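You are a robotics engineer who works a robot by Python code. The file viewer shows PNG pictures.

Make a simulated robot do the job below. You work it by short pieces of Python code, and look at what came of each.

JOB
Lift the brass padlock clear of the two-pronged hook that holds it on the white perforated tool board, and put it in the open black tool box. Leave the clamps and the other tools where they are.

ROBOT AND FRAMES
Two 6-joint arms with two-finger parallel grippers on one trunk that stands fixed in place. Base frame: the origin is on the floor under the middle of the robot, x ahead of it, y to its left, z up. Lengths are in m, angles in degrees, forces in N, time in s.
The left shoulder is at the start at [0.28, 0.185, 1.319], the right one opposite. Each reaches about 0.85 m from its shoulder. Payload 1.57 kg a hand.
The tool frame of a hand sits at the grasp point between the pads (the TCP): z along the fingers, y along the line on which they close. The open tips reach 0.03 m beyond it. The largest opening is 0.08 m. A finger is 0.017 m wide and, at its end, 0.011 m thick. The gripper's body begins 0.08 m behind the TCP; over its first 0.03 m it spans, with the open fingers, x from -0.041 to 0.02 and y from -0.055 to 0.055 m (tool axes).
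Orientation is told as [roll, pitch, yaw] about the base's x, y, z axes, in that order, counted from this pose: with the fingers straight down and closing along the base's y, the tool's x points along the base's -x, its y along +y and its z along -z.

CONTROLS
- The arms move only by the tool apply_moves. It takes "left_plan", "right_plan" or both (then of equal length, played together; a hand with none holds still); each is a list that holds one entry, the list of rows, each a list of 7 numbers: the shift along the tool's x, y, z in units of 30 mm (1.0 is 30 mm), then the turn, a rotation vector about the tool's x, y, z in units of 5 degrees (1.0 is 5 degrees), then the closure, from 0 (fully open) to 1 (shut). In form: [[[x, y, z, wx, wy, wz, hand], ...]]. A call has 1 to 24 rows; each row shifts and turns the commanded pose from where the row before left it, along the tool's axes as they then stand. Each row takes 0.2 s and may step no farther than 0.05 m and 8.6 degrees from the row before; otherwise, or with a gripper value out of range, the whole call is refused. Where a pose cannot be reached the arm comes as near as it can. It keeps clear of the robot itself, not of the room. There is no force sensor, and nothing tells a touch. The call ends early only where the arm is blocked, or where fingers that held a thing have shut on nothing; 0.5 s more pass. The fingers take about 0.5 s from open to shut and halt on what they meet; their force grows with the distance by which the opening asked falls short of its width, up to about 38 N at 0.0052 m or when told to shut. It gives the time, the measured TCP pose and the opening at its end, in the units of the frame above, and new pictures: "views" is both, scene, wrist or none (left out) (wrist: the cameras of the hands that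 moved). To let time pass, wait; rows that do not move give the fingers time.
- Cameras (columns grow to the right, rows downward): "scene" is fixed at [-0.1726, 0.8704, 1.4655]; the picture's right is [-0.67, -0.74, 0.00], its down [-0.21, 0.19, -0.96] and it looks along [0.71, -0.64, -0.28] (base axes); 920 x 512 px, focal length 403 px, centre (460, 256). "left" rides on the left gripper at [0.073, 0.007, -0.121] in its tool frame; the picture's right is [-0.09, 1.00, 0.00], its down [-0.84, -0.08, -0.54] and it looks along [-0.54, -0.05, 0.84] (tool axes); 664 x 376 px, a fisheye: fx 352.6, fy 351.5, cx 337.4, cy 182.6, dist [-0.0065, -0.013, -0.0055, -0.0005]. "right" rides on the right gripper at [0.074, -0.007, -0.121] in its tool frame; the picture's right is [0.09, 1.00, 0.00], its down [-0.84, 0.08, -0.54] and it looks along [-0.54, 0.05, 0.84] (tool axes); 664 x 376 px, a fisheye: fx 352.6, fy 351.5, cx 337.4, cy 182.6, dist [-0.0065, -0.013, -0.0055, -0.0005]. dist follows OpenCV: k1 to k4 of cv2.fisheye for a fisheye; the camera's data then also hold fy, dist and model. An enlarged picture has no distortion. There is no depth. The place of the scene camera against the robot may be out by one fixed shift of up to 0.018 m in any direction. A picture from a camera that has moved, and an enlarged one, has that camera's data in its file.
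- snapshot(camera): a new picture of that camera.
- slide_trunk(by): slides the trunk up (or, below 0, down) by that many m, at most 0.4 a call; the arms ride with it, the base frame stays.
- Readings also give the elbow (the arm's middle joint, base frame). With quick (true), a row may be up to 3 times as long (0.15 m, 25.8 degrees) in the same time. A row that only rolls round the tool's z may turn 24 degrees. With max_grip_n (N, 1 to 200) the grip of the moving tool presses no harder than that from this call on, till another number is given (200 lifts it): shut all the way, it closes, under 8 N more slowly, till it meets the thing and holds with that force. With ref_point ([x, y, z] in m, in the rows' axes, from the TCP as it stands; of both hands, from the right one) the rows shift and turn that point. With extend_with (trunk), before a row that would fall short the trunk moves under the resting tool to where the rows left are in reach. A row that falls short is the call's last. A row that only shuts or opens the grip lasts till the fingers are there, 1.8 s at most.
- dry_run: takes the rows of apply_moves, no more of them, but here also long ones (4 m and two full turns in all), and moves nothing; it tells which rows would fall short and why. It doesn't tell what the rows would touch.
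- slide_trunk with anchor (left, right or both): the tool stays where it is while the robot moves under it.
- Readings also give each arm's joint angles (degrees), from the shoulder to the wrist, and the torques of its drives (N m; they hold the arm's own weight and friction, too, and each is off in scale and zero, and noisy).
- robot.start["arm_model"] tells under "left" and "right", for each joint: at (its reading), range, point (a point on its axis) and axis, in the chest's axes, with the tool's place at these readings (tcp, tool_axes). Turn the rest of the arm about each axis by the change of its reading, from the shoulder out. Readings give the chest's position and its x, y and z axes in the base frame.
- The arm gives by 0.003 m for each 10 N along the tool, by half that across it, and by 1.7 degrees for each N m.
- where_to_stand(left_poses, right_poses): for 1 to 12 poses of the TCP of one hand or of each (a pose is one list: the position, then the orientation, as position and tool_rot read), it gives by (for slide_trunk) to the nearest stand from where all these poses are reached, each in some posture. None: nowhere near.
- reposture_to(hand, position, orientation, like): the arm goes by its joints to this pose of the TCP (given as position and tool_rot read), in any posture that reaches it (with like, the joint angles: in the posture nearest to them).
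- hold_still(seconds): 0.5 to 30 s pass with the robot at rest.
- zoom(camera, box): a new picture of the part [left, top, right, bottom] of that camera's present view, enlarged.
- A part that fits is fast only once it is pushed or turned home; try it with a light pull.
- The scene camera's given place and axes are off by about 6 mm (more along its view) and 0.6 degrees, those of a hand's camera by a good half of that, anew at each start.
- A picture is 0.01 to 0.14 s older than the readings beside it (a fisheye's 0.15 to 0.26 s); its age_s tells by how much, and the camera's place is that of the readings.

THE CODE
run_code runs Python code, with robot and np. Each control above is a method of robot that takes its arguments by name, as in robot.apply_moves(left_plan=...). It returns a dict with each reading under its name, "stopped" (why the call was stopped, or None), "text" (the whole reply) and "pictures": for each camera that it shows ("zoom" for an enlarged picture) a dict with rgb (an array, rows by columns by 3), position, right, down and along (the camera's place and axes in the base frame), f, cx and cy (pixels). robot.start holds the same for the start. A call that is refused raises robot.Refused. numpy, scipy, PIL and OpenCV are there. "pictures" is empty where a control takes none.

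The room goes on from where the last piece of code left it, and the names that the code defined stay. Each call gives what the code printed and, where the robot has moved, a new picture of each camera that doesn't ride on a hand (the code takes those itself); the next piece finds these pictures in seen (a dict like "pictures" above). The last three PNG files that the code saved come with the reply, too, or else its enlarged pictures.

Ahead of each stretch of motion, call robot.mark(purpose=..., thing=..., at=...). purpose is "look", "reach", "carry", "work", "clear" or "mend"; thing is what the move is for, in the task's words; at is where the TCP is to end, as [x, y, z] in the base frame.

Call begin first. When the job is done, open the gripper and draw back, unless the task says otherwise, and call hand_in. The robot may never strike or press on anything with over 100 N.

Request:
begin()

```text
The code runs in /workdir/runs/start0.
time: 0.0
left_position: [0.4429, 0.3804, 1.5541]
left_tool_rot: [0.3, -0.2, 0.1]
left_gripper_width: 0.08
left_joint angles: [50.3, -7.9, 0.0, 78.4, 0.0, 109.3, -50.3]
left_joint torques: [-0.02, -3.72, -0.04, -5.42, -0.01, 0.03, 0.0]
left_elbow: [0.2725, 0.1788, 1.6504]
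right_position: [0.5303, -0.0733, 1.5784]
right_tool_rot: [0.1, 0.0, 0.2]
right_gripper_width: 0.0802
right_joint angles: [-23.9, -1.8, 0.0, 66.5, 0.0, 115.2, 23.9]
right_joint torques: [-0.64, -6.57, 1.03, -3.46, 0.05, -0.04, -0.03]
right_elbow: [0.3059, -0.1739, 1.648]
trunk travel left (down, up): [-0.914, 0.076]
chest position: [0.28, 0.0002, 1.3187]
chest axes: [[1.0, 0.0002, -0.0001], [-0.0002, 1.0, 0.0], [0.0001, 0.0, 1.0]]
at 0 s; pictures: scene
```

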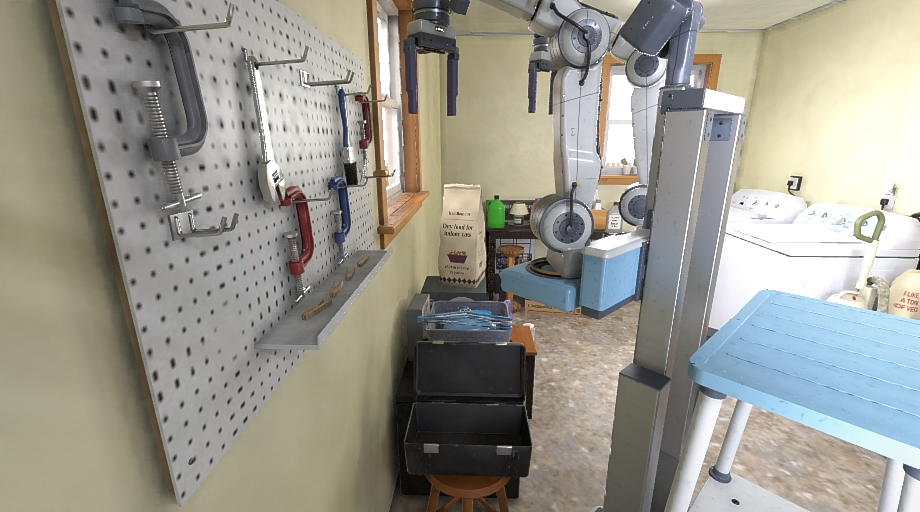

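```python
import numpy as np
from PIL import Image
print(robot.start.keys())
print(robot.start['arm_model'])
def save(p,name):
    Image.fromarray(p['rgb']).save(name)
for k,v in robot.start['pictures'].items(): print(k,{a:b for a,b in v.items() if a!='rgb'})
r=robot.zoom(camera='scene',box=[280,40,460,240])
save(r['pictures']['zoom'],'z.png')
for c in ['left','right']:
    r=robot.snapshot(camera=c)
    p=r['pictures'][c]
    print({a:b for a,b in p.items() if a!='rgb'})
    save(p,c+'.png')
```

```text
dict_keys(['stopped', 'text', 'time', 'left_position', 'left_tool_rot', 'left_gripper_width', 'left_joint angles', 'left_joint torques', 'left_elbow', 'right_position', 'right_tool_rot', 'right_gripper_width', 'right_joint angles', 'right_joint torques', 'right_elbow', 'trunk travel left (down, up)', 'chest position', 'chest axes', 'pictures', 'arm_model'])
{'left': {'at': [50.3, -7.87, 0.0, 78.37, -0.03, 109.32, -50.3], 'range': [[-112.0, 112.0], [-18.0, 155.0], [0.0, 0.0], [2.0, 147.0], [-164.0, 164.0], [-115.0, 115.0], [-172.0, 172.0]], 'point': [[-0.0001, 0.185, -0.0999], [-0.0001, 0.185, 0.0001], [-0.0087, 0.1746, 0.0978], [-0.0064, 0.1774, 0.3305], [0.0422, 0.2359, 0.3951], [0.1615, 0.3796, 0.4612], [0.1616, 0.3798, 0.3912]], 'axis': [[-0.0001, 0.0, 1.0], [-0.7694, 0.6388, 0.0], [0.0, 0.0, 0.0], [-0.7694, 0.6388, 0.0], [-0.6021, -0.7252, -0.3339], [-0.7695, 0.6387, 0.0005], [-0.0017, -0.0028, 1.0]], 'slides': [False, False, False, False, False, False, False], 'tcp': [0.1619, 0.3802, 0.2362], 'tool_axes': [[-1.0, -0.0002, -0.0017], [-0.0002, 1.0, 0.0028], [0.0017, 0.0028, -1.0]]}, 'right': {'at': [-23.91, -1.8, 0.0, 66.49, -0.01, 115.16, 23.86], 'range': [[-112.0, 112.0], [-18.0, 155.0], [0.0, 0.0], [2.0, 147.0], [-164.0, 164.0], [-115.0, 115.0], [-172.0, 172.0]],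 'point': [[-0.0001, -0.185, -0.0999], [-0.0001, -0.185, 0.0001], [-0.0029, -0.1863, 0.0986], [0.0229, -0.1748, 0.3297], [0.0861, -0.1468, 0.4016], [0.2498, -0.0742, 0.4864], [0.25, -0.0742, 0.4164]], 'axis': [[0.0001, 0.0, -1.0], [-0.4053, 0.9142, 0.0], [0.0, 0.0, 0.0], [-0.4053, 0.9142, 0.0], [0.8264, 0.3664, 0.4276], [-0.4053, 0.9142, -0.0001], [0.0025, 0.001, -1.0]], 'slides': [False, False, False, False, False, False, False], 'tcp': [0.2504, -0.074, 0.2614], 'tool_axes': [[-1.0, -0.0009, -0.0025], [-0.0009, 1.0, 0.001], [0.0025, 0.001, -1.0]]}}
scene {'position': array([-0.1726,  0.8704,  1.4655]), 'right': array([-0.6691, -0.7432,  0.    ]), 'down': array([-0.2072,  0.1866, -0.9603]), 'along': array([ 0.7137, -0.6426, -0.2788]), 'f': 402.8, 'cx': 460.0, 'cy': 256.0, 'age_s': 0.024}
right {'position': array([ 0.4577, -0.0804,  1.7007]), 'right': array([-0.0919,  0.9957,  0.    ]), 'down': array([0.8346, 0.077 , 0.5455]), 'along': array([ 0.5431,  0.0502, -0.8381]), 'f': 352.6, 'cx': 337.4, 'cy': 182.6, 'fy': 351.5, 'dist': array([-0.0065, -0.013 , -0.0055, -0.0005]), 'model': 'fisheye', 'age_s': 0.238}
left {'position': array([0.3685, 0.3864, 1.674 ]), 'right': array([0.0911, 0.9959, 0.0028]), 'down': array([ 0.8354, -0.078 ,  0.5441]), 'along': array([ 0.542 , -0.0472, -0.8391]), 'f': 352.6, 'cx': 337.4, 'cy': 182.6, 'fy': 351.5, 'dist': array([-0.0065, -0.013 , -0.0055, -0.0005]), 'model': 'fisheye', 'age_s': 0.193}
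{'position': array([0.3685, 0.3864, 1.674 ]), 'right': array([0.0911, 0.9959, 0.0028]), 'down': array([ 0.8354, -0.078 ,  0.5441]), 'along': array([ 0.542 , -0.0472, -0.8391]), 'f': 352.6, 'cx': 337.4, 'cy': 182.6, 'fy': 351.5, 'dist': array([-0.0065, -0.013 , -0.0055, -0.0005]), 'model': 'fisheye', 'age_s': 0.193}
{'position': array([ 0.4577, -0.0804,  1.7007]), 'right': array([-0.0919,  0.9957,  0.    ]), 'down': array([0.8346, 0.077 , 0.5455]), 'along': array([ 0.5431,  0.0502, -0.8381]), 'f': 352.6, 'cx': 337.4, 'cy': 182.6, 'fy': 351.5, 'dist': array([-0.0065, -0.013 , -0.0055, -0.0005]), 'model': 'fisheye', 'age_s': 0.238}
at 0 s; pictures: z.png, left.png, right.png
```

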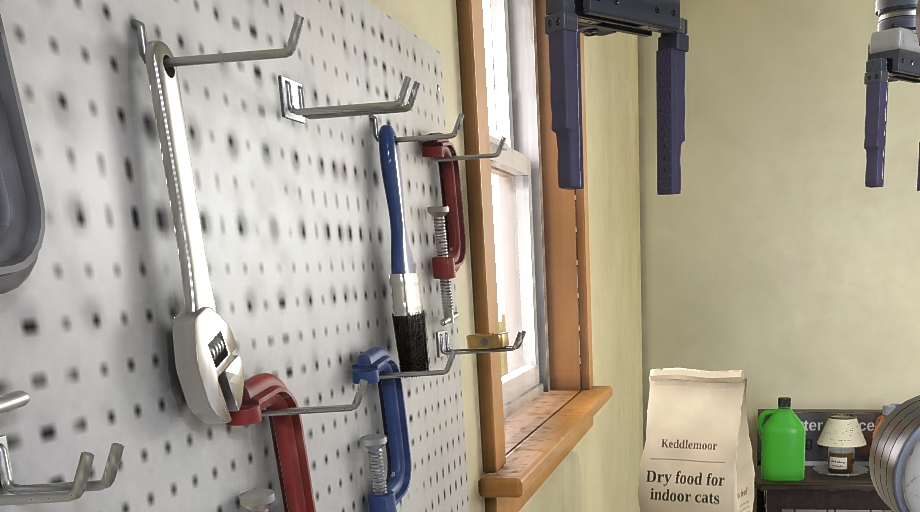

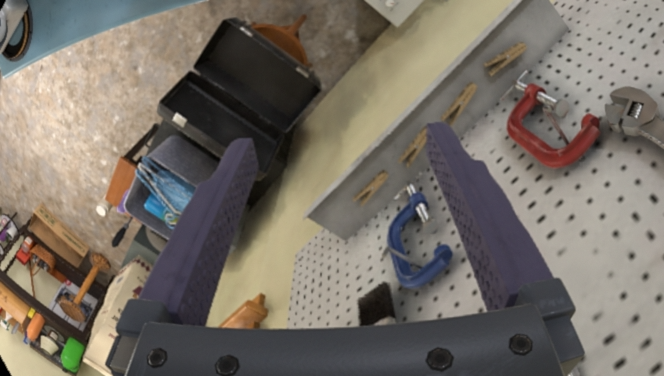

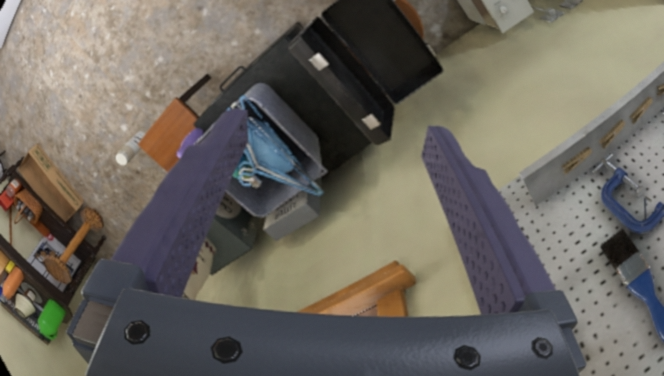

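```python
P0={}
P0['scene']=robot.snapshot(camera='scene')['pictures']['scene']
P0['left']=robot.snapshot(camera='left')['pictures']['left']
P0['right']=robot.snapshot(camera='right')['pictures']['right']
def zoom(cam,box,name):
    r=robot.zoom(camera=cam,box=box); p=r['pictures']['zoom']; save(p,name+'.png'); P0[name]=p
    print(name,{a:b for a,b in p.items() if a!='rgb'},p['rgb'].shape)
    return p
zoom('scene',[355,155,405,190],'z1')
zoom('scene',[380,320,560,512],'z2')
zoom('left',[130,0,380,220],'z3')
```

```text
z1 {'position': array([-0.1726,  0.8704,  1.4655]), 'right': array([-0.6691, -0.7432,  0.    ]), 'down': array([-0.2072,  0.1866, -0.9603]), 'along': array([ 0.7137, -0.6426, -0.2788]), 'f': 5892.2, 'cx': 1630.3, 'cy': 1477.5, 'age_s': 0.024} (512, 920, 3)
z2 {'position': array([-0.1726,  0.8704,  1.4655]), 'right': array([-0.6691, -0.7432,  0.    ]), 'down': array([-0.2072,  0.1866, -0.9603]), 'along': array([ 0.7137, -0.6426, -0.2788]), 'f': 1074.1, 'cx': 433.3, 'cy': -170.7, 'age_s': 0.024} (512, 920, 3)
z3 {'position': array([0.3685, 0.3864, 1.674 ]), 'right': array([0.0911, 0.9959, 0.0028]), 'down': array([ 0.8354, -0.078 ,  0.5441]), 'along': array([ 0.542 , -0.0472, -0.8391]), 'f': 741.6, 'cx': 564.5, 'cy': 536.0, 'age_s': 0.193} (664, 664, 3)
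at 0 s; pictures: z1.png, z2.png, z3.png
```

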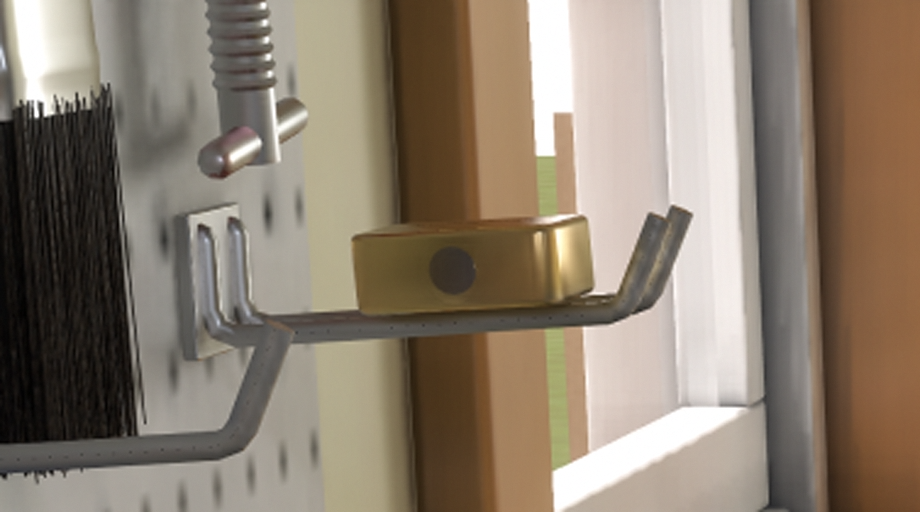

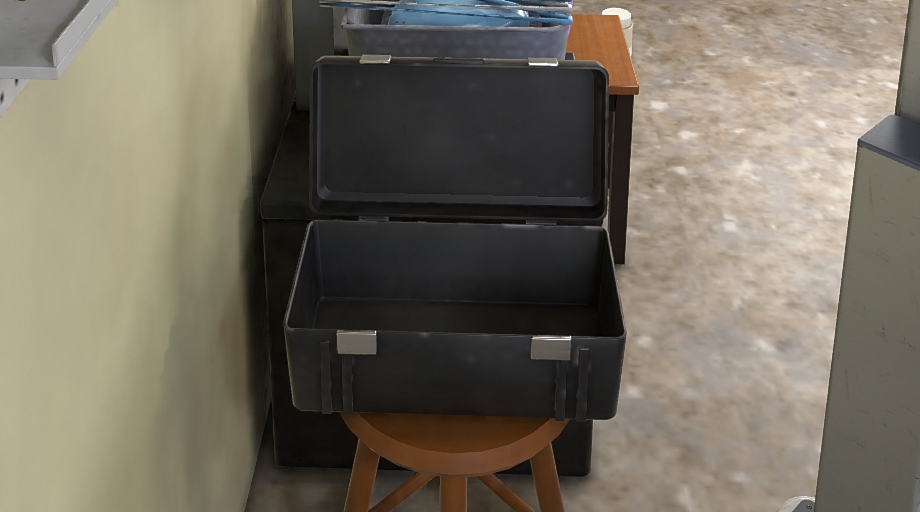

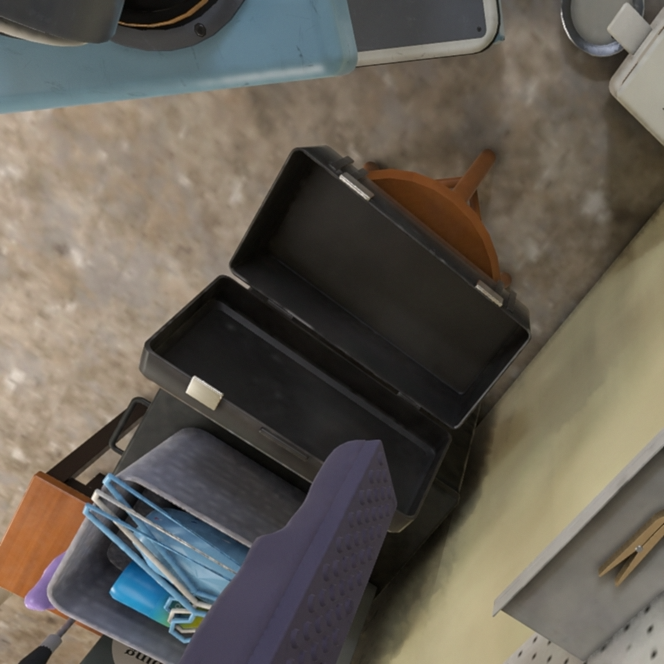

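```python
import cv2
from scipy.spatial.transform import Rotation as Rot
np.set_printoptions(precision=4,suppress=True,linewidth=150)
def ray(p,u,v):
    if p.get('model')=='fisheye':
        K=np.array([[p['f'],0,p['cx']],[0,p['fy'],p['cy']],[0,0,1.]])
        x,y=cv2.fisheye.undistortPoints(np.array([[[u,v]]],float),K,np.array(p['dist'],float).reshape(4,1))[0,0]
    else:
        x,y=(u-p['cx'])/p['f'],(v-p['cy'])/p['f']
    d=x*np.array(p['right'])+y*np.array(p['down'])+np.array(p['along'])
    return np.array(p['position'],float),d/np.linalg.norm(d)
def proj(p,X):
    X=np.atleast_2d(X)-np.array(p['position'])
    c=np.stack([X@p['right'],X@p['down'],X@p['along']],1)
    if p.get('model')=='fisheye':
        r=np.hypot(c[:,0],c[:,1]); th=np.arctan2(r,c[:,2]); k=p['dist']
        td=th*(1+k[0]*th**2+k[1]*th**4+k[2]*th**6+k[3]*th**8)
        return np.stack([p['cx']+p['f']*td*c[:,0]/r,p['cy']+p['fy']*td*c[:,1]/r],1)
    return np.stack([p['cx']+p['f']*c[:,0]/c[:,2],p['cy']+p['f']*c[:,1]/c[:,2]],1)
def tri(*obs):
    A=np.zeros((3,3));b=np.zeros(3);rs=[]
    for p,u,v in obs:
        o,d=ray(p,u,v);M=np.eye(3)-np.outer(d,d);A+=M;b+=M@o;rs.append((o,M))
    X=np.linalg.solve(A,b)
    return X,[round(float(np.linalg.norm(M@(X-o))),4) for o,M in rs]
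z2,z3=P0['z2'],P0['z3']
for n,a,b in [('near-left',(285,327),(531,334)),('near-right',(626,336),(296,147)),('far-right',(606,227),(229,266)),('far-left',(311,220),(456,428)),('lid latchR',(543,62),(204,393))]:
    print(n,tri((z2,*a),(z3,*b)))
zoom('scene',[240,160,420,360],'z4')
zoom('left',[290,0,664,340],'z5')
zoom('right',[480,60,664,376],'z6')
```

```text
near-left (array([0.717 , 0.3048, 0.5605]), [0.0022, 0.0022])
near-right (array([0.4379, 0.0245, 0.5651]), [0.0006, 0.0006])
far-right (array([ 0.579 , -0.1146,  0.5644]), [0.0007, 0.0007])
far-left (array([0.861 , 0.1642, 0.5585]), [0.0024, 0.0024])
lid latchR (array([ 0.6941, -0.1104,  0.7623]), [0.0014, 0.0014])
z4 {'position': array([-0.1726,  0.8704,  1.4655]), 'right': array([-0.6691, -0.7432,  0.    ]), 'down': array([-0.2072,  0.1866, -0.9603]), 'along': array([ 0.7137, -0.6426, -0.2788]), 'f': 1031.1, 'cx': 792.8, 'cy': 245.8, 'age_s': 0.024} (512, 920, 3)
z5 {'position': array([0.3685, 0.3864, 1.674 ]), 'right': array([0.0911, 0.9959, 0.0028]), 'down': array([ 0.8354, -0.078 ,  0.5441]), 'along': array([ 0.542 , -0.0472, -0.8391]), 'f': 352.8, 'cx': 52.7, 'cy': 365.0, 'age_s': 0.193} (664, 664, 3)
z6 {'position': array([ 0.4577, -0.0804,  1.7007]), 'right': array([-0.0919,  0.9957,  0.    ]), 'down': array([0.8346, 0.077 , 0.5455]), 'along': array([ 0.5431,  0.0502, -0.8381]), 'f': 244.6, 'cx': 139.4, 'cy': 139.4, 'age_s': 0.238} (664, 664, 3)
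at 0 s; pictures: z4.png, z5.png, z6.png
```

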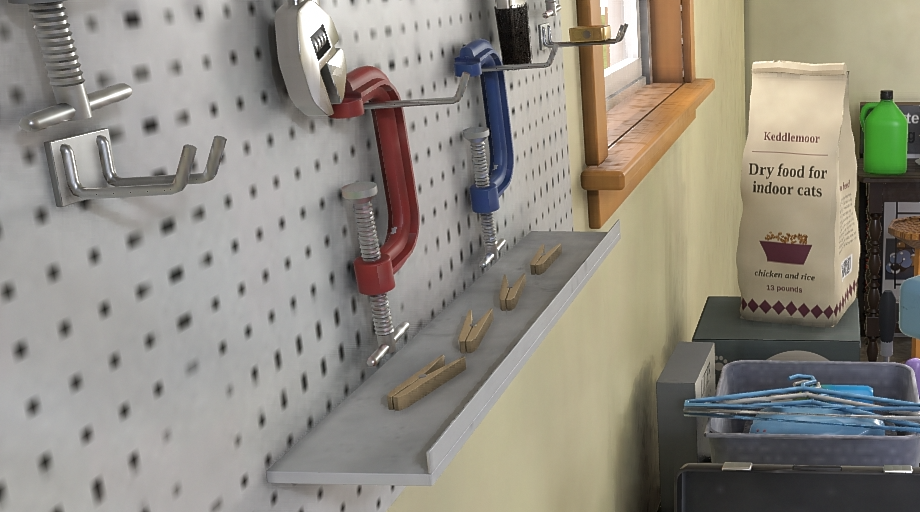

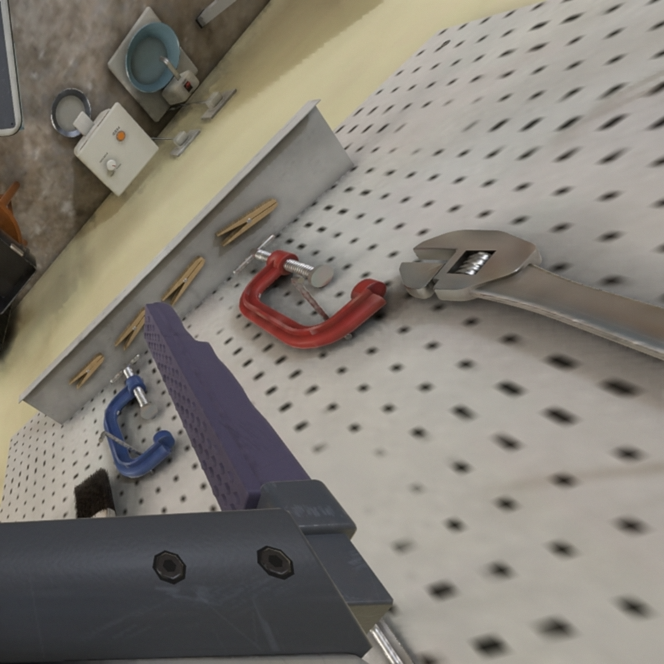

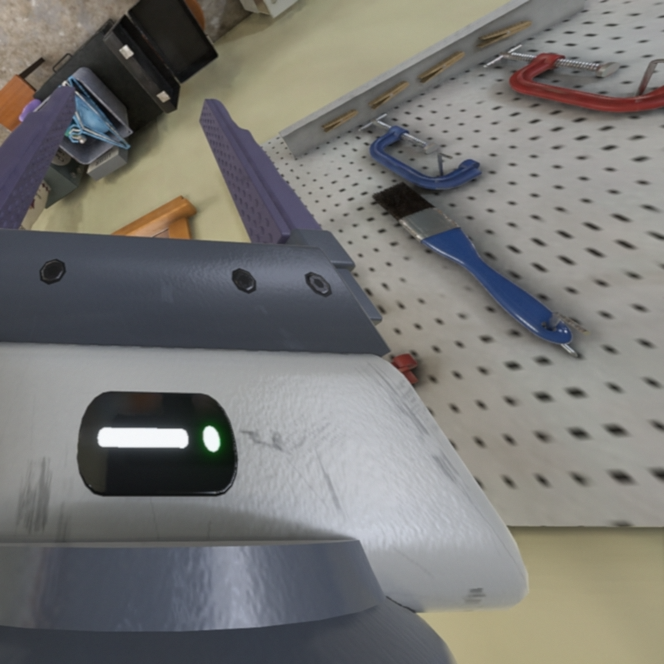

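```python
z4,z5,z6,z1=P0['z4'],P0['z5'],P0['z6'],P0['z1']
A=tri((z4,268,471),(z5,355,166)); print('shelf near back',A)
B=tri((z4,532,232),(z5,61,423),(z6,297,157)); print('shelf far back',B)
C=tri((z4,430,452),(z5,316,101)); print('lip near top',C)
D=tri((z4,619,220),(z5,20,399),(z6,279,134)); print('lip far top',D)
print('red pad',tri((z4,359,189),(z5,322,276),(z6,610,68)))
print('blue pad',tri((z4,476,132),(z5,149,411),(z6,433,147)))
for a,b in [(A,B),(C,D)]:
    d=b[0]-a[0];print(d,np.degrees(np.arctan2(d[1],d[0])))
```

```text
shelf near back (array([0.4285, 0.7437, 1.1809]), [0.0082, 0.0082])
shelf far back (array([0.8109, 0.3661, 1.1791]), [0.0087, 0.0067, 0.0067])
lip near top (array([0.3601, 0.6733, 1.1927]), [0.005, 0.005])
lip far top (array([0.7465, 0.2946, 1.1849]), [0.0012, 0.003, 0.002])
red pad (array([0.5061, 0.6464, 1.3221]), [0.0098, 0.007, 0.0056])
blue pad (array([0.67  , 0.4854, 1.3208]), [0.0101, 0.0074, 0.0069])
[ 0.3824 -0.3776 -0.0018] -44.63834869520583
[ 0.3864 -0.3787 -0.0078] -44.42287701542086
at 0 s; pictures: none, as the robot has not moved
```

```python
from scipy.optimize import least_squares
obs=[[(z2,285,327),(z3,531,334)],[(z2,626,336),(z3,296,147)],[(z2,606,227),(z3,229,266)],[(z2,311,220),(z3,456,428)],[(z2,543,62),(z3,204,393),(P0['right'],318,61)],
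[(z2,376,59),(P0['right'],371,121)],
[(z4,268,471),(z5,355,166)],[(z4,532,232),(z5,61,423),(z6,297,157)],[(z4,430,452),(z5,316,101)],[(z4,619,220),(z5,20,399),(z6,279,134)],
[(z4,359,189),(z5,322,276),(z6,610,68)],[(z4,476,132),(z5,149,411),(z6,433,147)]]
def camid(p):
    y=p['position'][1]; return 0 if y>0.8 else (1 if y>0.2 else 2)
def adj(p,x):
    q=dict(p);R=Rot.from_rotvec(x[3:6]).as_matrix()
    q['position']=np.array(p['position'])+x[:3]
    for k in['right','down','along']: q[k]=R@np.array(p[k])
    return q
X0=np.array([tri(*o)[0] for o in obs])
def res(v):
    c=v[:18].reshape(3,6);X=v[18:].reshape(-1,3);r=[]
    for o,x in zip(obs,X):
        for p,u,w in o:
            r+=list((proj(adj(p,c[camid(p)]),x)[0]-[u,w])/1.5)
    r+=list(c[0,:3]/0.012)+list(c[0,3:]/0.008)+list(c[1:,:3].ravel()/0.003)+list(c[1:,3:].ravel()/0.006)
    return np.array(r)
s=least_squares(res,np.r_[np.zeros(18),X0.ravel()])
cc=s.x[:18].reshape(3,6);X=s.x[18:].reshape(-1,3)
print(cc);print(X);print(s.cost)
u=X[7]-X[6];u[2]=0;u/=np.linalg.norm(u);n=np.array([u[1],-u[0],0]);O=X[7].copy();O[2]=0
print(u,n,np.degrees(np.arctan2(u[1],u[0])))
def B_(X): X=np.array(X); return np.array([(X-O)@u,(X-O)@n,X[2]])
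def W_(a,b,z): return O+a*u+b*n+np.array([0,0,z])
def hit(p,px,py,nn,pt):
    o,d=ray(p,px,py);t=((pt-o)@nn)/(d@nn);return o+t*d
Z1=adj(z1,cc[0])
for nm,px in [('plate TL',(187,214)),('plate TR',(239,204)),('plate BL',(194,359))]:
    h=hit(Z1,*px,n,O+0.002*n);print(nm,h,B_(h))
print('cam',B_(Z1['position']))
for x in X: print(B_(x))
```

```text
[[-0.0086  0.0056  0.0191  0.003  -0.0025 -0.0057]
 [-0.0012 -0.0012 -0.0002 -0.0058  0.0013  0.0002]
 [ 0.0017  0.0008 -0.001  -0.0004 -0.0035 -0.0007]]
[[ 0.7133  0.3007  0.5714]
 [ 0.435   0.018   0.5706]
 [ 0.5749 -0.1198  0.5731]
 [ 0.854   0.1614  0.5732]
 [ 0.6858 -0.1106  0.7774]
 [ 0.8442  0.051   0.7783]
 [ 0.4283  0.7386  1.1908]
 [ 0.8062  0.3607  1.1892]
 [ 0.3615  0.6678  1.2033]
 [ 0.7408  0.2907  1.1998]
 [ 0.507   0.6397  1.3309]
 [ 0.6671  0.4795  1.3304]]
10.503178776145097
[ 0.7072 -0.7071  0.    ] [-0.7071 -0.7072  0.    ] -44.99625111215471
plate TL [0.8617 0.3024 1.4028] [0.0805 0.002  1.4028]
plate TR [0.8875 0.2766 1.4021] [0.117  0.002  1.4021]
plate BL [0.8602 0.304  1.3754] [0.0783 0.002  1.3754]
cam [-1.0626  0.3338  1.4846]
[-0.0233  0.1081  0.5714]
[-0.0201  0.5048  0.5706]
[0.1761 0.5034 0.5731]
[0.1747 0.1072 0.5732]
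[0.2481 0.4184 0.7774]
[0.2458 0.1922 0.7783]
[-0.5344 -0.      1.1908]
[0.     0.     1.1892]
[-0.5316  0.0973  1.2033]
[0.0033 0.0958 1.1998]
[-0.4088  0.0143  1.3309]
[-0.1823  0.0144  1.3304]
at 0 s; pictures: none, as the robot has not moved
```

```python
for a in (0.07,0.09):
  for nm,px in [('body back top',(353,237)),('body back bot',(360,314)),('body front top',(548,226)),('body front bot',(553,303)),('prong tip',(655,215)),('prong bend',(620,314))]:
    print(a,nm,B_(hit(Z1,*px,u,W_(a,0,0))))
print('clamp screw',B_(hit(Z1,250,163,n,O+0.014*n)))
S0=adj(P0['scene'],cc[0])
AM=robot.start['arm_model']
R0=np.diag([-1.,1,-1])
def Rrpy(r): return Rot.from_euler('xyz',r,degrees=True).as_matrix()@R0
def rpy(R): return Rot.from_matrix(R@R0.T).as_euler('xyz',degrees=True)
def fk(h,q,chest):
    m=AM[h];R=np.eye(3);t=np.zeros(3);pts=[]
    for i in range(7):
        p=np.array(m['point'][i]);ax=np.array(m['axis'][i])
        pts.append(R@p+t+chest)
        if np.linalg.norm(ax)<.5: continue
        Ri=Rot.from_rotvec(ax/np.linalg.norm(ax)*np.radians(q[i]-m['at'][i])).as_matrix()
        t=t+R@(p-Ri@p);R=R@Ri
    return R@np.array(m['tcp'])+t+chest,R@np.array(m['tool_axes']).T,np.array(pts)
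def ik(h,p,R,q0,chest):
    idx=[0,1,3,4,5,6];rg=np.array(AM[h]['range'])[idx]
    def f(x):
        q=np.zeros(7);q[idx]=x;pp,RR,_=fk(h,q,chest)
        return np.r_[(pp-p)*100,Rot.from_matrix(RR.T@R).as_rotvec()*20]
    s=least_squares(f,np.clip(np.array(q0)[idx],rg[:,0]+.1,rg[:,1]-.1),bounds=(rg[:,0],rg[:,1]))
    q=np.zeros(7);q[idx]=s.x;return q,s.cost
def rows_for(p,R,poses,grip):
    rows=[]
    for i,(pp,RR) in enumerate(poses):
        g=grip[i] if hasattr(grip,'__len__') else grip
        rows.append([float(x) for x in np.r_[R.T@(pp-p)/0.03,np.degrees(Rot.from_matrix(R.T@RR).as_rotvec())/5,g]]);p,R=pp,RR
    return rows
def ease(t): return t*t*(3-2*t)
def slerp(Ra,Rb,s): return Ra@Rot.from_rotvec(s*Rot.from_matrix(Ra.T@Rb).as_rotvec()).as_matrix()
def bez(P,s):
    P=[np.array(x,float) for x in P]
    while len(P)>1: P=[a+(b-a)*s for a,b in zip(P,P[1:])]
    return P[0]
st=robot.start
p0=np.array(st['left_position']);Rs=Rrpy(st['left_tool_rot']);chest=np.array(st['chest position'])
Rg=Rrpy([0,-35,45])
lock=W_(0.105,0.05,1.392)
pre=lock-0.13*Rg[:,2]
print(lock,pre,B_(p0),B_(pre))
N=15
poses=[(bez([p0,W_(0.05,0.22,1.55),pre],ease((i+1)/N)),slerp(Rs,Rg,ease((i+1)/N))) for i in range(N)]
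q=st['left_joint angles']
for pp,RR in poses+[(lock-0.015*Rg[:,2],Rg)]:
    q,c=ik('left',pp,RR,q,chest);print(q.round(0),round(c,4),B_(pp),B_(fk('left',q,chest)[2][5]))
rows=rows_for(p0,Rs,poses,0)
print(robot.dry_run(left_plan=[rows])['text'])
zoom('scene',[380,0,500,125],'g1');zoom('scene',[335,75,425,195],'g2')
```

```text
0.07 body back top [0.07   0.0368 1.3992]
0.07 body back bot [0.07   0.0372 1.3847]
0.07 body front top [0.07   0.0745 1.4012]
0.07 body front bot [0.07   0.0746 1.3868]
0.07 prong tip [0.07   0.0951 1.4033]
0.07 prong bend [0.07   0.0874 1.3847]
0.09 body back top [0.09   0.0315 1.3977]
0.09 body back bot [0.09  0.032 1.383]
0.09 body front top [0.09   0.0699 1.3998]
0.09 body front bot [0.09   0.07   1.3851]
0.09 prong tip [0.09   0.0909 1.4018]
0.09 prong bend [0.09   0.0831 1.383 ]
clamp screw [0.0839 0.014  1.4121]
[0.8451 0.2511 1.392 ] [0.7924 0.1984 1.4985] [-0.2708  0.243   1.5541] [0.105  0.1246 1.4985]
[ 48.  -8.   0.  79.   0. 109. -48.] 0.0 [-0.2627  0.2424  1.554 ] [-0.2631  0.2454  1.779 ]
[ 44.  -9.   0.  80.   1. 107. -41.] 0.0 [-0.2403  0.2406  1.5536] [-0.2425  0.2483  1.7784]
[ 37.  -9.   0.  80.   1. 105. -32.] 0.0 [-0.207   0.2374  1.5527] [-0.2118  0.2524  1.7772]
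[ 28.  -9.   0.  80.  -0. 102. -20.] 0.0 [-0.1665  0.2327  1.5512] [-0.1741  0.2572  1.7747]
[19. -7.  0. 80. -2. 98. -8.] 0.0 [-0.1223  0.2262  1.5488] [-0.1326  0.262   1.7707]
[11. -5.  0. 78. -4. 94.  4.] 0.0 [-0.0779  0.2178  1.5453] [-0.0901  0.2661  1.7648]
[ 4. -1.  0. 76. -8. 91. 15.] 0.0 [-0.0359  0.2076  1.5408] [-0.0492  0.2691  1.7568]
[ -1.   3.   0.  74. -12.  87.  24.] 0.0 [0.0016 0.1958 1.5353] [-0.0117  0.2706  1.747 ]
[ -5.   7.   0.  71. -15.  84.  33.] 0.0 [0.0333 0.1828 1.5289] [0.021  0.2703 1.7358]
[ -7.  10.   0.  69. -19.  82.  40.] 0.0 [0.0586 0.1692 1.522 ] [0.0483 0.2684 1.7237]
[ -9.  13.   0.  67. -22.  80.  46.] 0.0 [0.0775 0.1558 1.5151] [0.0697 0.2652 1.7116]
[-10.  16.   0.  66. -25.  79.  51.] 0.0 [0.0907 0.1436 1.5087] [0.0857 0.2613 1.7004]
[-10.  18.   0.  65. -27.  77.  54.] 0.0 [0.099  0.1337 1.5034] [0.0965 0.2575 1.6912]
[-10.  19.   0.  65. -29.  77.  57.] 0.0 [0.1036 0.127  1.4998] [0.1029 0.2547 1.685 ]
[-10.  19.   0.  65. -29.  76.  58.] 0.0 [0.105  0.1246 1.4985] [0.105  0.2537 1.6828]
[ -4.  26.   0.  73. -30.  60.  59.] 0.0 [0.105  0.0586 1.4043] [0.105  0.1877 1.5886]
every row is in reach
g1 {'position': array([-0.1726,  0.8704,  1.4655]), 'right': array([-0.6691, -0.7432,  0.    ]), 'down': array([-0.2072,  0.1866, -0.9603]), 'along': array([ 0.7137, -0.6426, -0.2788]), 'f': 1649.8, 'cx': 541.9, 'cy': 1048.6, 'age_s': 0.024} (512, 920, 3)
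g2 {'position': array([-0.1726,  0.8704,  1.4655]), 'right': array([-0.6691, -0.7432,  0.    ]), 'down': array([-0.2072,  0.1866, -0.9603]), 'along': array([ 0.7137, -0.6426, -0.2788]), 'f': 1718.6, 'cx': 801.3, 'cy': 772.3, 'age_s': 0.024} (512, 920, 3)
at 0 s; pictures: scene, g1.png, g2.png
```

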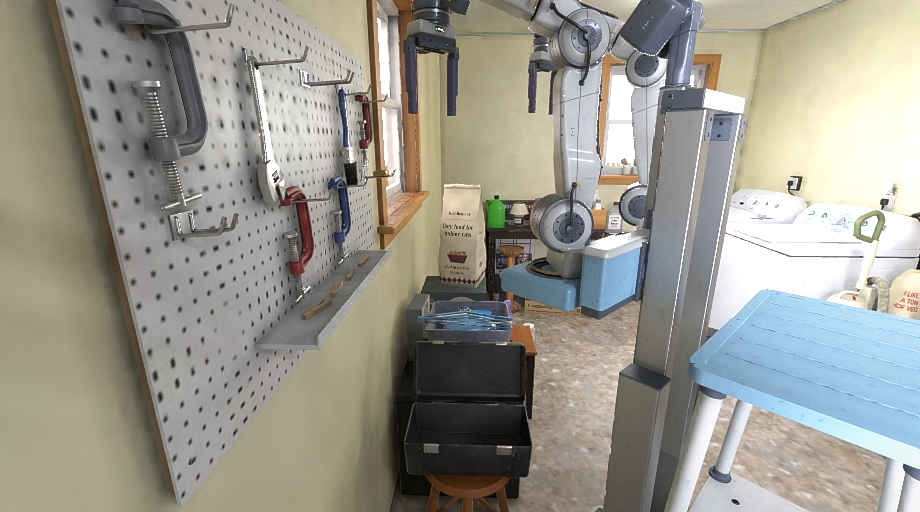

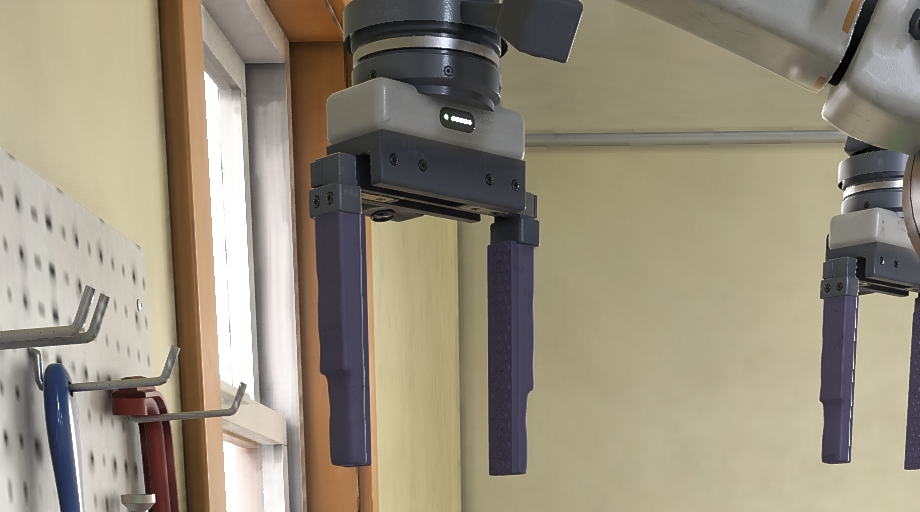

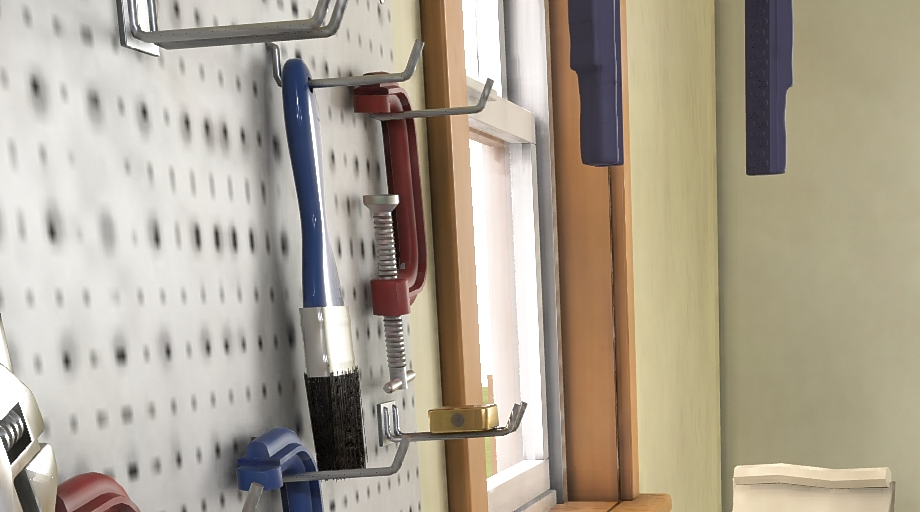

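```python
robot.mark(purpose='reach',thing='brass padlock',at=[float(x) for x in lock-0.015*Rg[:,2]])
r=robot.apply_moves(left_plan=[rows],views='wrist')
print(r['text'])
cmd=poses[-1]
P0['L1']=robot.snapshot(camera='left')['pictures']['left'];save(P0['L1'],'L1.png')
c=proj(P0['L1'],lock)[0];print(c)
zoom('left',[int(c[0]-90),int(max(0,c[1]-90)),int(c[0]+90),int(c[1]+90)],'L1z')
zoom('scene',[335,60,455,195],'g3');
```

```text
time: 3.6
left_position: [0.7909, 0.1983, 1.4994]
left_tool_rot: [-0.1, -34.9, 44.9]
left_gripper_width: 0.08
left_joint angles: [-10.5, 19.0, 0.0, 65.1, -29.1, 76.1, 57.5]
left_joint torques: [-0.25, -10.77, 0.0, -5.97, -0.38, -0.22, 0.03]
left_elbow: [0.4186, 0.1588, 1.6196]
right_position: [0.5304, -0.0733, 1.5783]
right_tool_rot: [0.1, 0.0, 0.2]
right_gripper_width: 0.0802
right_joint angles: [-23.9, -1.8, 0.0, 66.5, 0.0, 115.1, 23.9]
right_joint torques: [-0.69, -6.5, 1.11, -3.45, 0.06, -0.02, -0.05]
right_elbow: [0.3059, -0.1739, 1.648]
left joints allow a turn about the tool's z of: [230.0, -110.0]
trunk travel left (down, up): [-0.914, 0.076]
chest position: [0.28, 0.0001, 1.3187]
chest axes: [[1.0, 0.0, -0.0001], [0.0, 1.0, 0.0], [0.0001, 0.0, 1.0]]
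[338.0706  83.3312]
L1z {'position': array([0.6955, 0.1115, 1.554 ]), 'right': array([-0.6491,  0.759 ,  0.0516]), 'down': array([0.3187, 0.2098, 0.9244]), 'along': array([ 0.6906,  0.6164, -0.378 ]), 'f': 1145.9, 'cx': 329.6, 'cy': 685.4, 'age_s': 0.192} (664, 664, 3)
g3 {'position': array([-0.1726,  0.8704,  1.4655]), 'right': array([-0.6691, -0.7432,  0.    ]), 'down': array([-0.2072,  0.1866, -0.9603]), 'along': array([ 0.7137, -0.6426, -0.2788]), 'f': 1527.6, 'cx': 706.5, 'cy': 743.3, 'age_s': 0.023} (512, 920, 3)
at 4 s; pictures: scene, L1.png, L1z.png, g3.png
```

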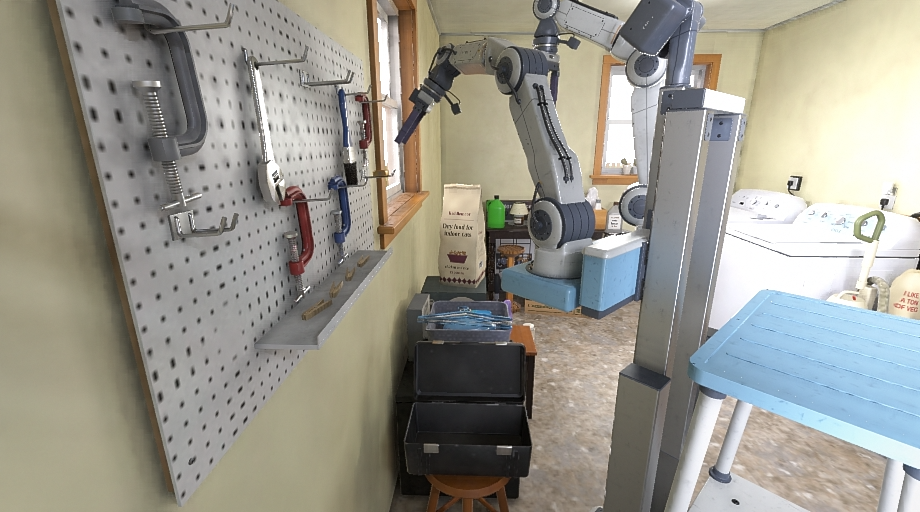

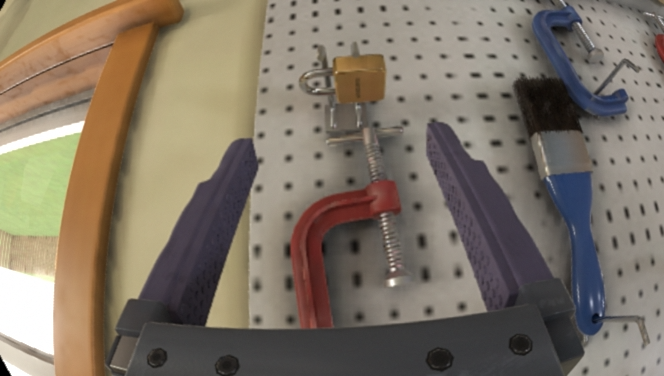

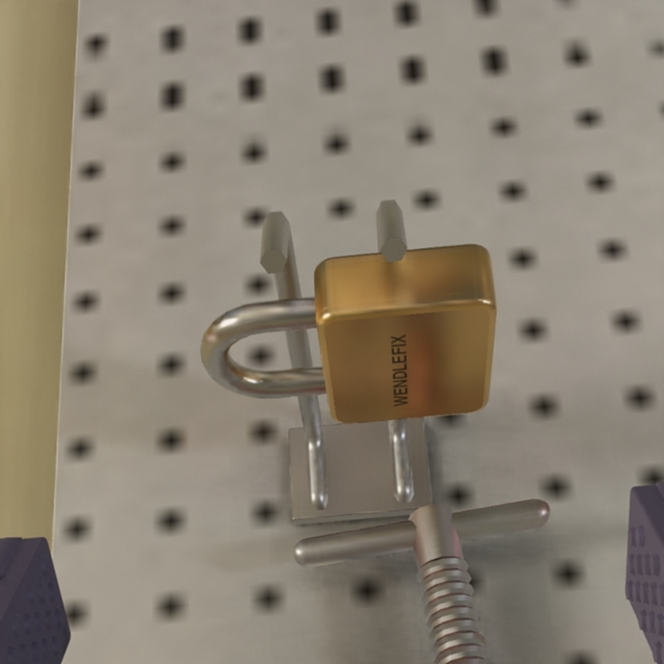

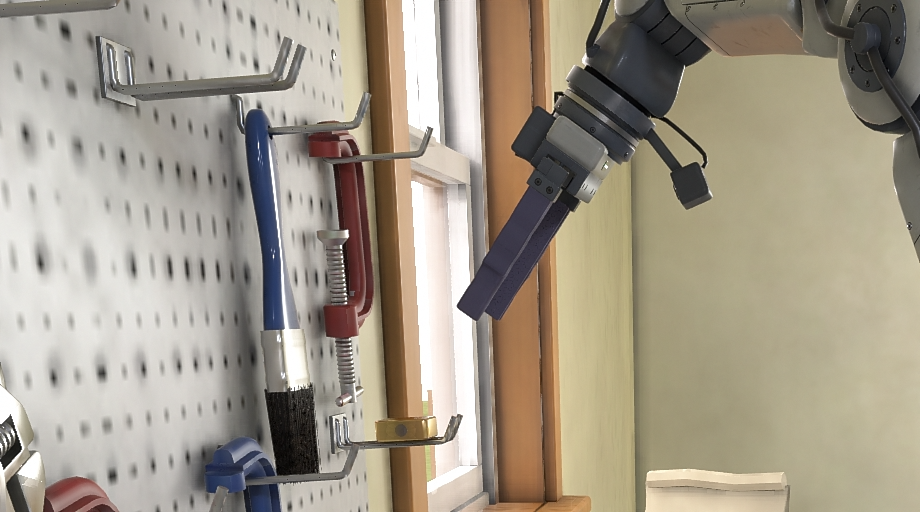

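```python
r1=r
pT=np.array(r['left_position']);RT=Rrpy(r['left_tool_rot'])
from PIL import ImageDraw
def overlay(p,pts,name,col=(0,255,0)):
    im=Image.fromarray(p['rgb']);d=ImageDraw.Draw(im)
    for x,y in proj(p,np.array(pts)): d.ellipse([x-2,y-2,x+2,y+2],fill=col)
    im.save(name)
tips=[pT+RT@np.array([sx*0.0085,sy*y,0.03]) for sy in(1,-1) for y in(0.04,0.051) for sx in(1,-1)]
g4=zoom('scene',[360,125,430,185],'g4')
overlay(adj(g4,cc[0]),tips,'g4.png');print(proj(adj(g4,cc[0]),np.array(tips)))
f1=zoom('left',[200,20,480,300],'f1');overlay(f1,tips,'f1.png');print(proj(f1,np.array(tips)))
L2=zoom('left',[290,25,400,135],'L2')
```

```text
g4 {'position': array([-0.1726,  0.8704,  1.4655]), 'right': array([-0.6691, -0.7432,  0.    ]), 'down': array([-0.2072,  0.1866, -0.9603]), 'along': array([ 0.7137, -0.6426, -0.2788]), 'f': 3437.1, 'cx': 1014.7, 'cy': 1117.9, 'age_s': 0.023} (512, 920, 3)
[[494.813  169.4071]
 [449.9171 137.8257]
 [488.0339 169.9551]
 [442.6877 138.0671]
 [540.4439 165.7183]
 [498.5722 136.2015]
 [546.2551 165.2485]
 [504.7677 135.9947]]
f1 {'position': array([0.6955, 0.1115, 1.554 ]), 'right': array([-0.6491,  0.759 ,  0.0516]), 'down': array([0.3187, 0.2098, 0.9244]), 'along': array([ 0.6906,  0.6164, -0.378 ]), 'f': 725.7, 'cx': 324.7, 'cy': 391.7, 'age_s': 0.192} (664, 664, 3)
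[[508.5075 261.8755]
 [505.1707 330.4189]
 [559.4289 257.5255]
 [553.2777 326.531 ]
 [148.4084 292.6374]
 [164.4562 357.9547]
 [100.2591 296.7506]
 [118.8299 361.6422]]
L2 {'position': array([0.6955, 0.1115, 1.554 ]), 'right': array([-0.6491,  0.759 ,  0.0516]), 'down': array([0.3187, 0.2098, 0.9244]), 'along': array([ 0.6906,  0.6164, -0.378 ]), 'f': 1888.5, 'cx': 287.1, 'cy': 921.1, 'age_s': 0.192} (664, 664, 3)
at 4 s; pictures: g4.png, f1.png, L2.png
```

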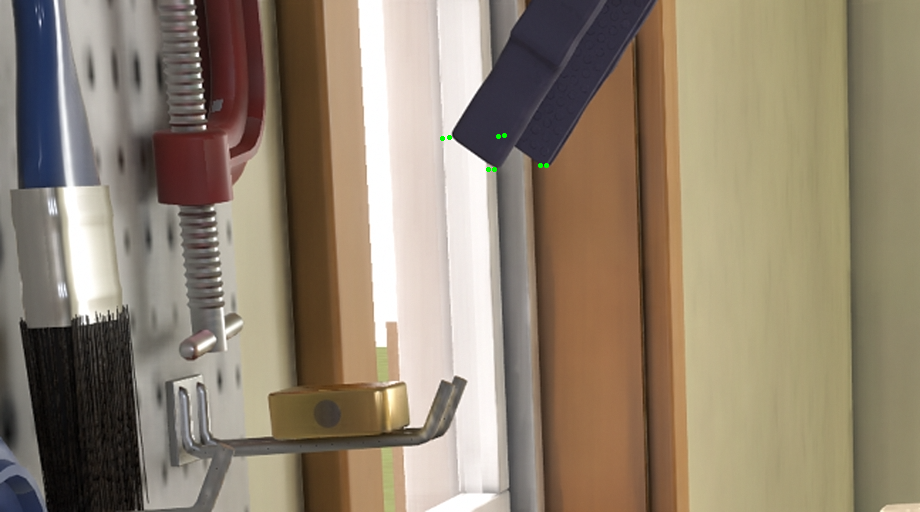

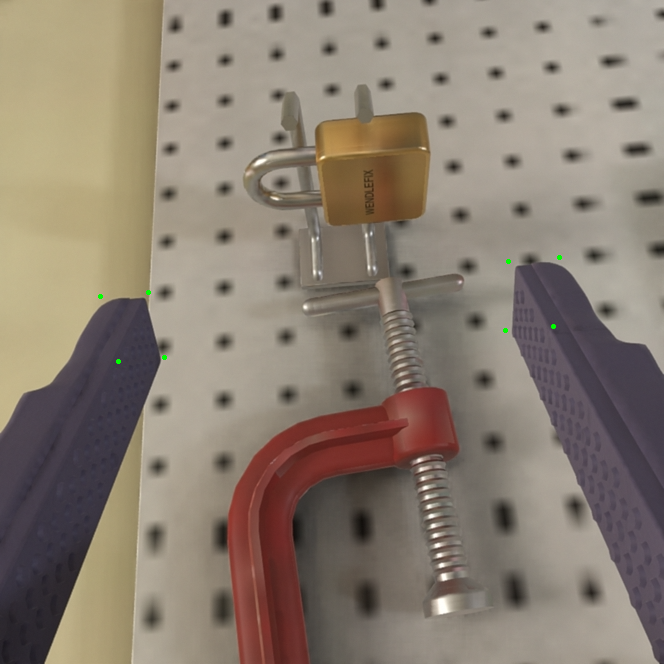

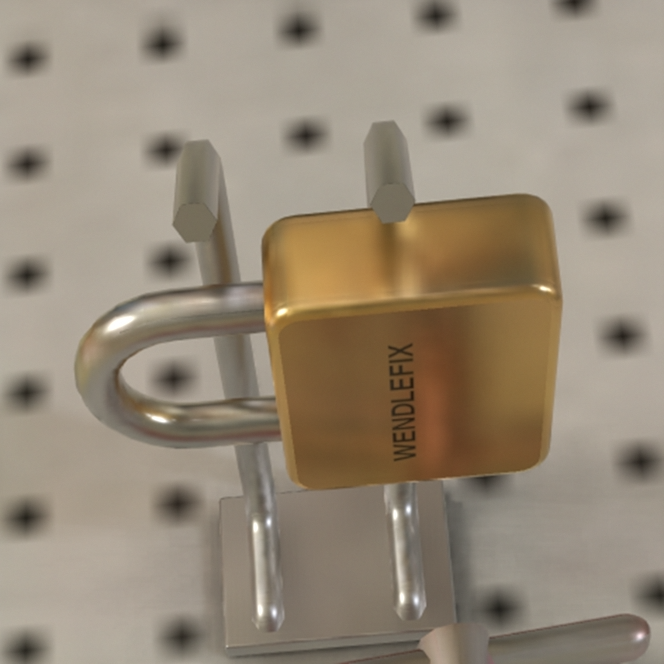

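```python
Zc=dict(Z1);Zc['cx']+=6*Z1['f']/g4['f'];Zc['cy']+=-1*Z1['f']/g4['f']
Lc=dict(L2);Lc['cy']+=3*L2['f']/f1['f']*0.7
T={}
for nm,a,b in [('near tip',(657,215),(392,203)),('far tip',(681,209),(194,222)),('plate TL',(187,214),(457,628)),('plate TR',(239,204),(226,648)),
   ('key front top',(548,226),(566,287)),('key back top',(352,236),(548,467)),('key front bot',(555,304),(552,192)),('shk front top',(587,215),(267,313)),('shk front bot',(594,290),(262,219)),
   ('handle end',(215,163),(648,634))]:
    t=tri((Zc,*a),(Lc,*b));T[nm]=B_(t[0]);print(nm,T[nm],t[1])
# fit of a rigid box
def lockpts(x):
    R=Rot.from_euler('xyz',x[3:6]).as_matrix();L,Wd,H=x[6:9]
    loc={'key front top':(0,1,1),'key back top':(0,-1,1),'key front bot':(0,1,-1),'shk front top':(1,1,1),'shk front bot':(1,1,-1),'key back bot':(0,-1,-1),'shk back top':(1,-1,1),'key':(0,0,0)}
    return {k:x[:3]+R@np.array([v[0]*L,v[1]*Wd/2,v[2]*H/2]) for k,v in loc.items()},R
ob=[('key front top',Zc,548,226),('key back top',Zc,352,236),('key front bot',Zc,555,304),('shk front top',Zc,587,215),('shk front bot',Zc,594,290),('key back bot',Zc,359,315),('key',Zc,452,271),
('key front top',Lc,566,287),('key back top',Lc,548,467),('key front bot',Lc,552,192),('shk front top',Lc,267,313),('shk front bot',Lc,262,219),('shk back top',Lc,288,491)]
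def f(x):
    P,_=lockpts(x);return np.concatenate([proj(p,W_(*P[k]))[0]-[a,b] for k,p,a,b in ob])
s=least_squares(f,[0.08,0.053,1.393,0,0,0,0.033,0.04,0.015],x_scale=[.01]*3+[1]*3+[.01]*3)
xl=s.x;P,Rl=lockpts(xl);print(xl[:3],np.degrees(xl[3:6]),xl[6:],s.fun.round(1));print(Rl)
for L in (0.055,0.057,0.059,0.061): print(L,xl[:3]+Rl[:,0]*L,proj(Lc,W_(*(xl[:3]+Rl[:,0]*L))))
```

```text
near tip [0.0911 0.0893 1.4011] [0.0004, 0.0004]
far tip [0.1133 0.0893 1.4008] [0.0002, 0.0002]
plate TL [ 0.0835 -0.0008  1.4021] [0.0002, 0.0002]
plate TR [ 0.1196 -0.0009  1.4017] [0.0002, 0.0002]
key front top [0.0708 0.0725 1.4006] [0.0003, 0.0003]
key back top [0.0709 0.0345 1.3989] [0.0002, 0.0002]
key front bot [0.071  0.0728 1.3861] [0.0001, 0.0001]
shk front top [0.1065 0.0721 1.4001] [0.0004, 0.0004]
shk front bot [0.1065 0.0726 1.3857] [0.0001, 0.0001]
handle end [0.0569 0.0128 1.4136] [0.0001, 0.0001]
[0.0709 0.0535 1.3923] [2.274  0.3139 0.0673] [0.0358 0.038  0.0143] [-0.   3.1 -0.3  1.3 -0.   1.3  2.1  1.3  1.8  0.3  0.3 -1.7  1.4  0.3 -0.9  1.8 -0.3  1.5  1.5  0.1 -0.3  2.4 -0.6 -0.   1.8 -0.8]
[[ 1.     -0.001   0.0055]
 [ 0.0012  0.9992 -0.0397]
 [-0.0055  0.0397  0.9992]]
0.055 [0.1259 0.0535 1.392 ] [[130.8714 375.7967]]
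0.057 [0.1279 0.0535 1.392 ] [[115.8031 377.1207]]
0.059 [0.1299 0.0535 1.392 ] [[100.7477 378.4436]]
0.061 [0.1319 0.0535 1.392 ] [[ 85.7053 379.7654]]
at 4 s; pictures: none, as the robot has not moved
```

```python
lockc=W_(0.102,0.0535,1.3922)
pg=lockc-0.021*Rg[:,2]
N=8
poses=[(pT+(pg-pT)*ease((i+1)/N),slerp(RT,Rg,ease((i+1)/N))) for i in range(N)]
rows=rows_for(pT,RT,poses,0)
robot.mark(purpose='reach',thing='brass padlock',at=[float(x) for x in pg])
r=robot.apply_moves(left_plan=[rows],views='none')
print(r['text'],pg)
P0['L3']=robot.snapshot(camera='left')['pictures']['left'];save(P0['L3'],'L3.png')
f2=zoom('left',[200,20,480,300],'f2')
g5=zoom('scene',[355,140,425,195],'g5')
```

```text
time: 5.7
left_position: [0.8317, 0.2423, 1.4083]
left_tool_rot: [-0.1, -34.9, 44.9]
left_gripper_width: 0.08
left_joint angles: [-4.2, 24.3, 0.0, 74.6, -30.0, 60.1, 59.5]
left_joint torques: [0.17, -11.13, -0.06, -6.34, -0.34, -0.24, 0.04]
left_elbow: [0.4473, 0.1728, 1.6032]
right_position: [0.5305, -0.0733, 1.5783]
right_tool_rot: [0.1, 0.0, 0.2]
right_gripper_width: 0.0802
right_joint angles: [-23.9, -1.8, 0.0, 66.5, 0.0, 115.1, 23.9]
right_joint torques: [-0.73, -6.39, 0.98, -3.48, 0.04, -0.04, -0.06]
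right_elbow: [0.3059, -0.1739, 1.648]
left joints allow a turn about the tool's z of: [230.0, -110.0]
trunk travel left (down, up): [-0.914, 0.076]
chest position: [0.28, 0.0001, 1.3187]
chest axes: [[1.0, 0.0, -0.0001], [0.0, 1.0, 0.0], [0.0001, 0.0, 1.0]] [0.832  0.2423 1.4094]
f2 {'position': array([0.7353, 0.1556, 1.4645]), 'right': array([-0.6492,  0.7589,  0.0526]), 'down': array([0.3195, 0.2092, 0.9242]), 'along': array([ 0.6903,  0.6167, -0.3782]), 'f': 725.7, 'cx': 324.7, 'cy': 391.7, 'age_s': 0.192} (664, 664, 3)
g5 {'position': array([-0.1726,  0.8704,  1.4655]), 'right': array([-0.6691, -0.7432,  0.    ]), 'down': array([-0.2072,  0.1866, -0.9603]), 'along': array([ 0.7137, -0.6426, -0.2788]), 'f': 3749.6, 'cx': 1111.6, 'cy': 1079.9, 'age_s': 0.023} (512, 920, 3)
at 6 s; pictures: scene, L3.png, f2.png, g5.png
```

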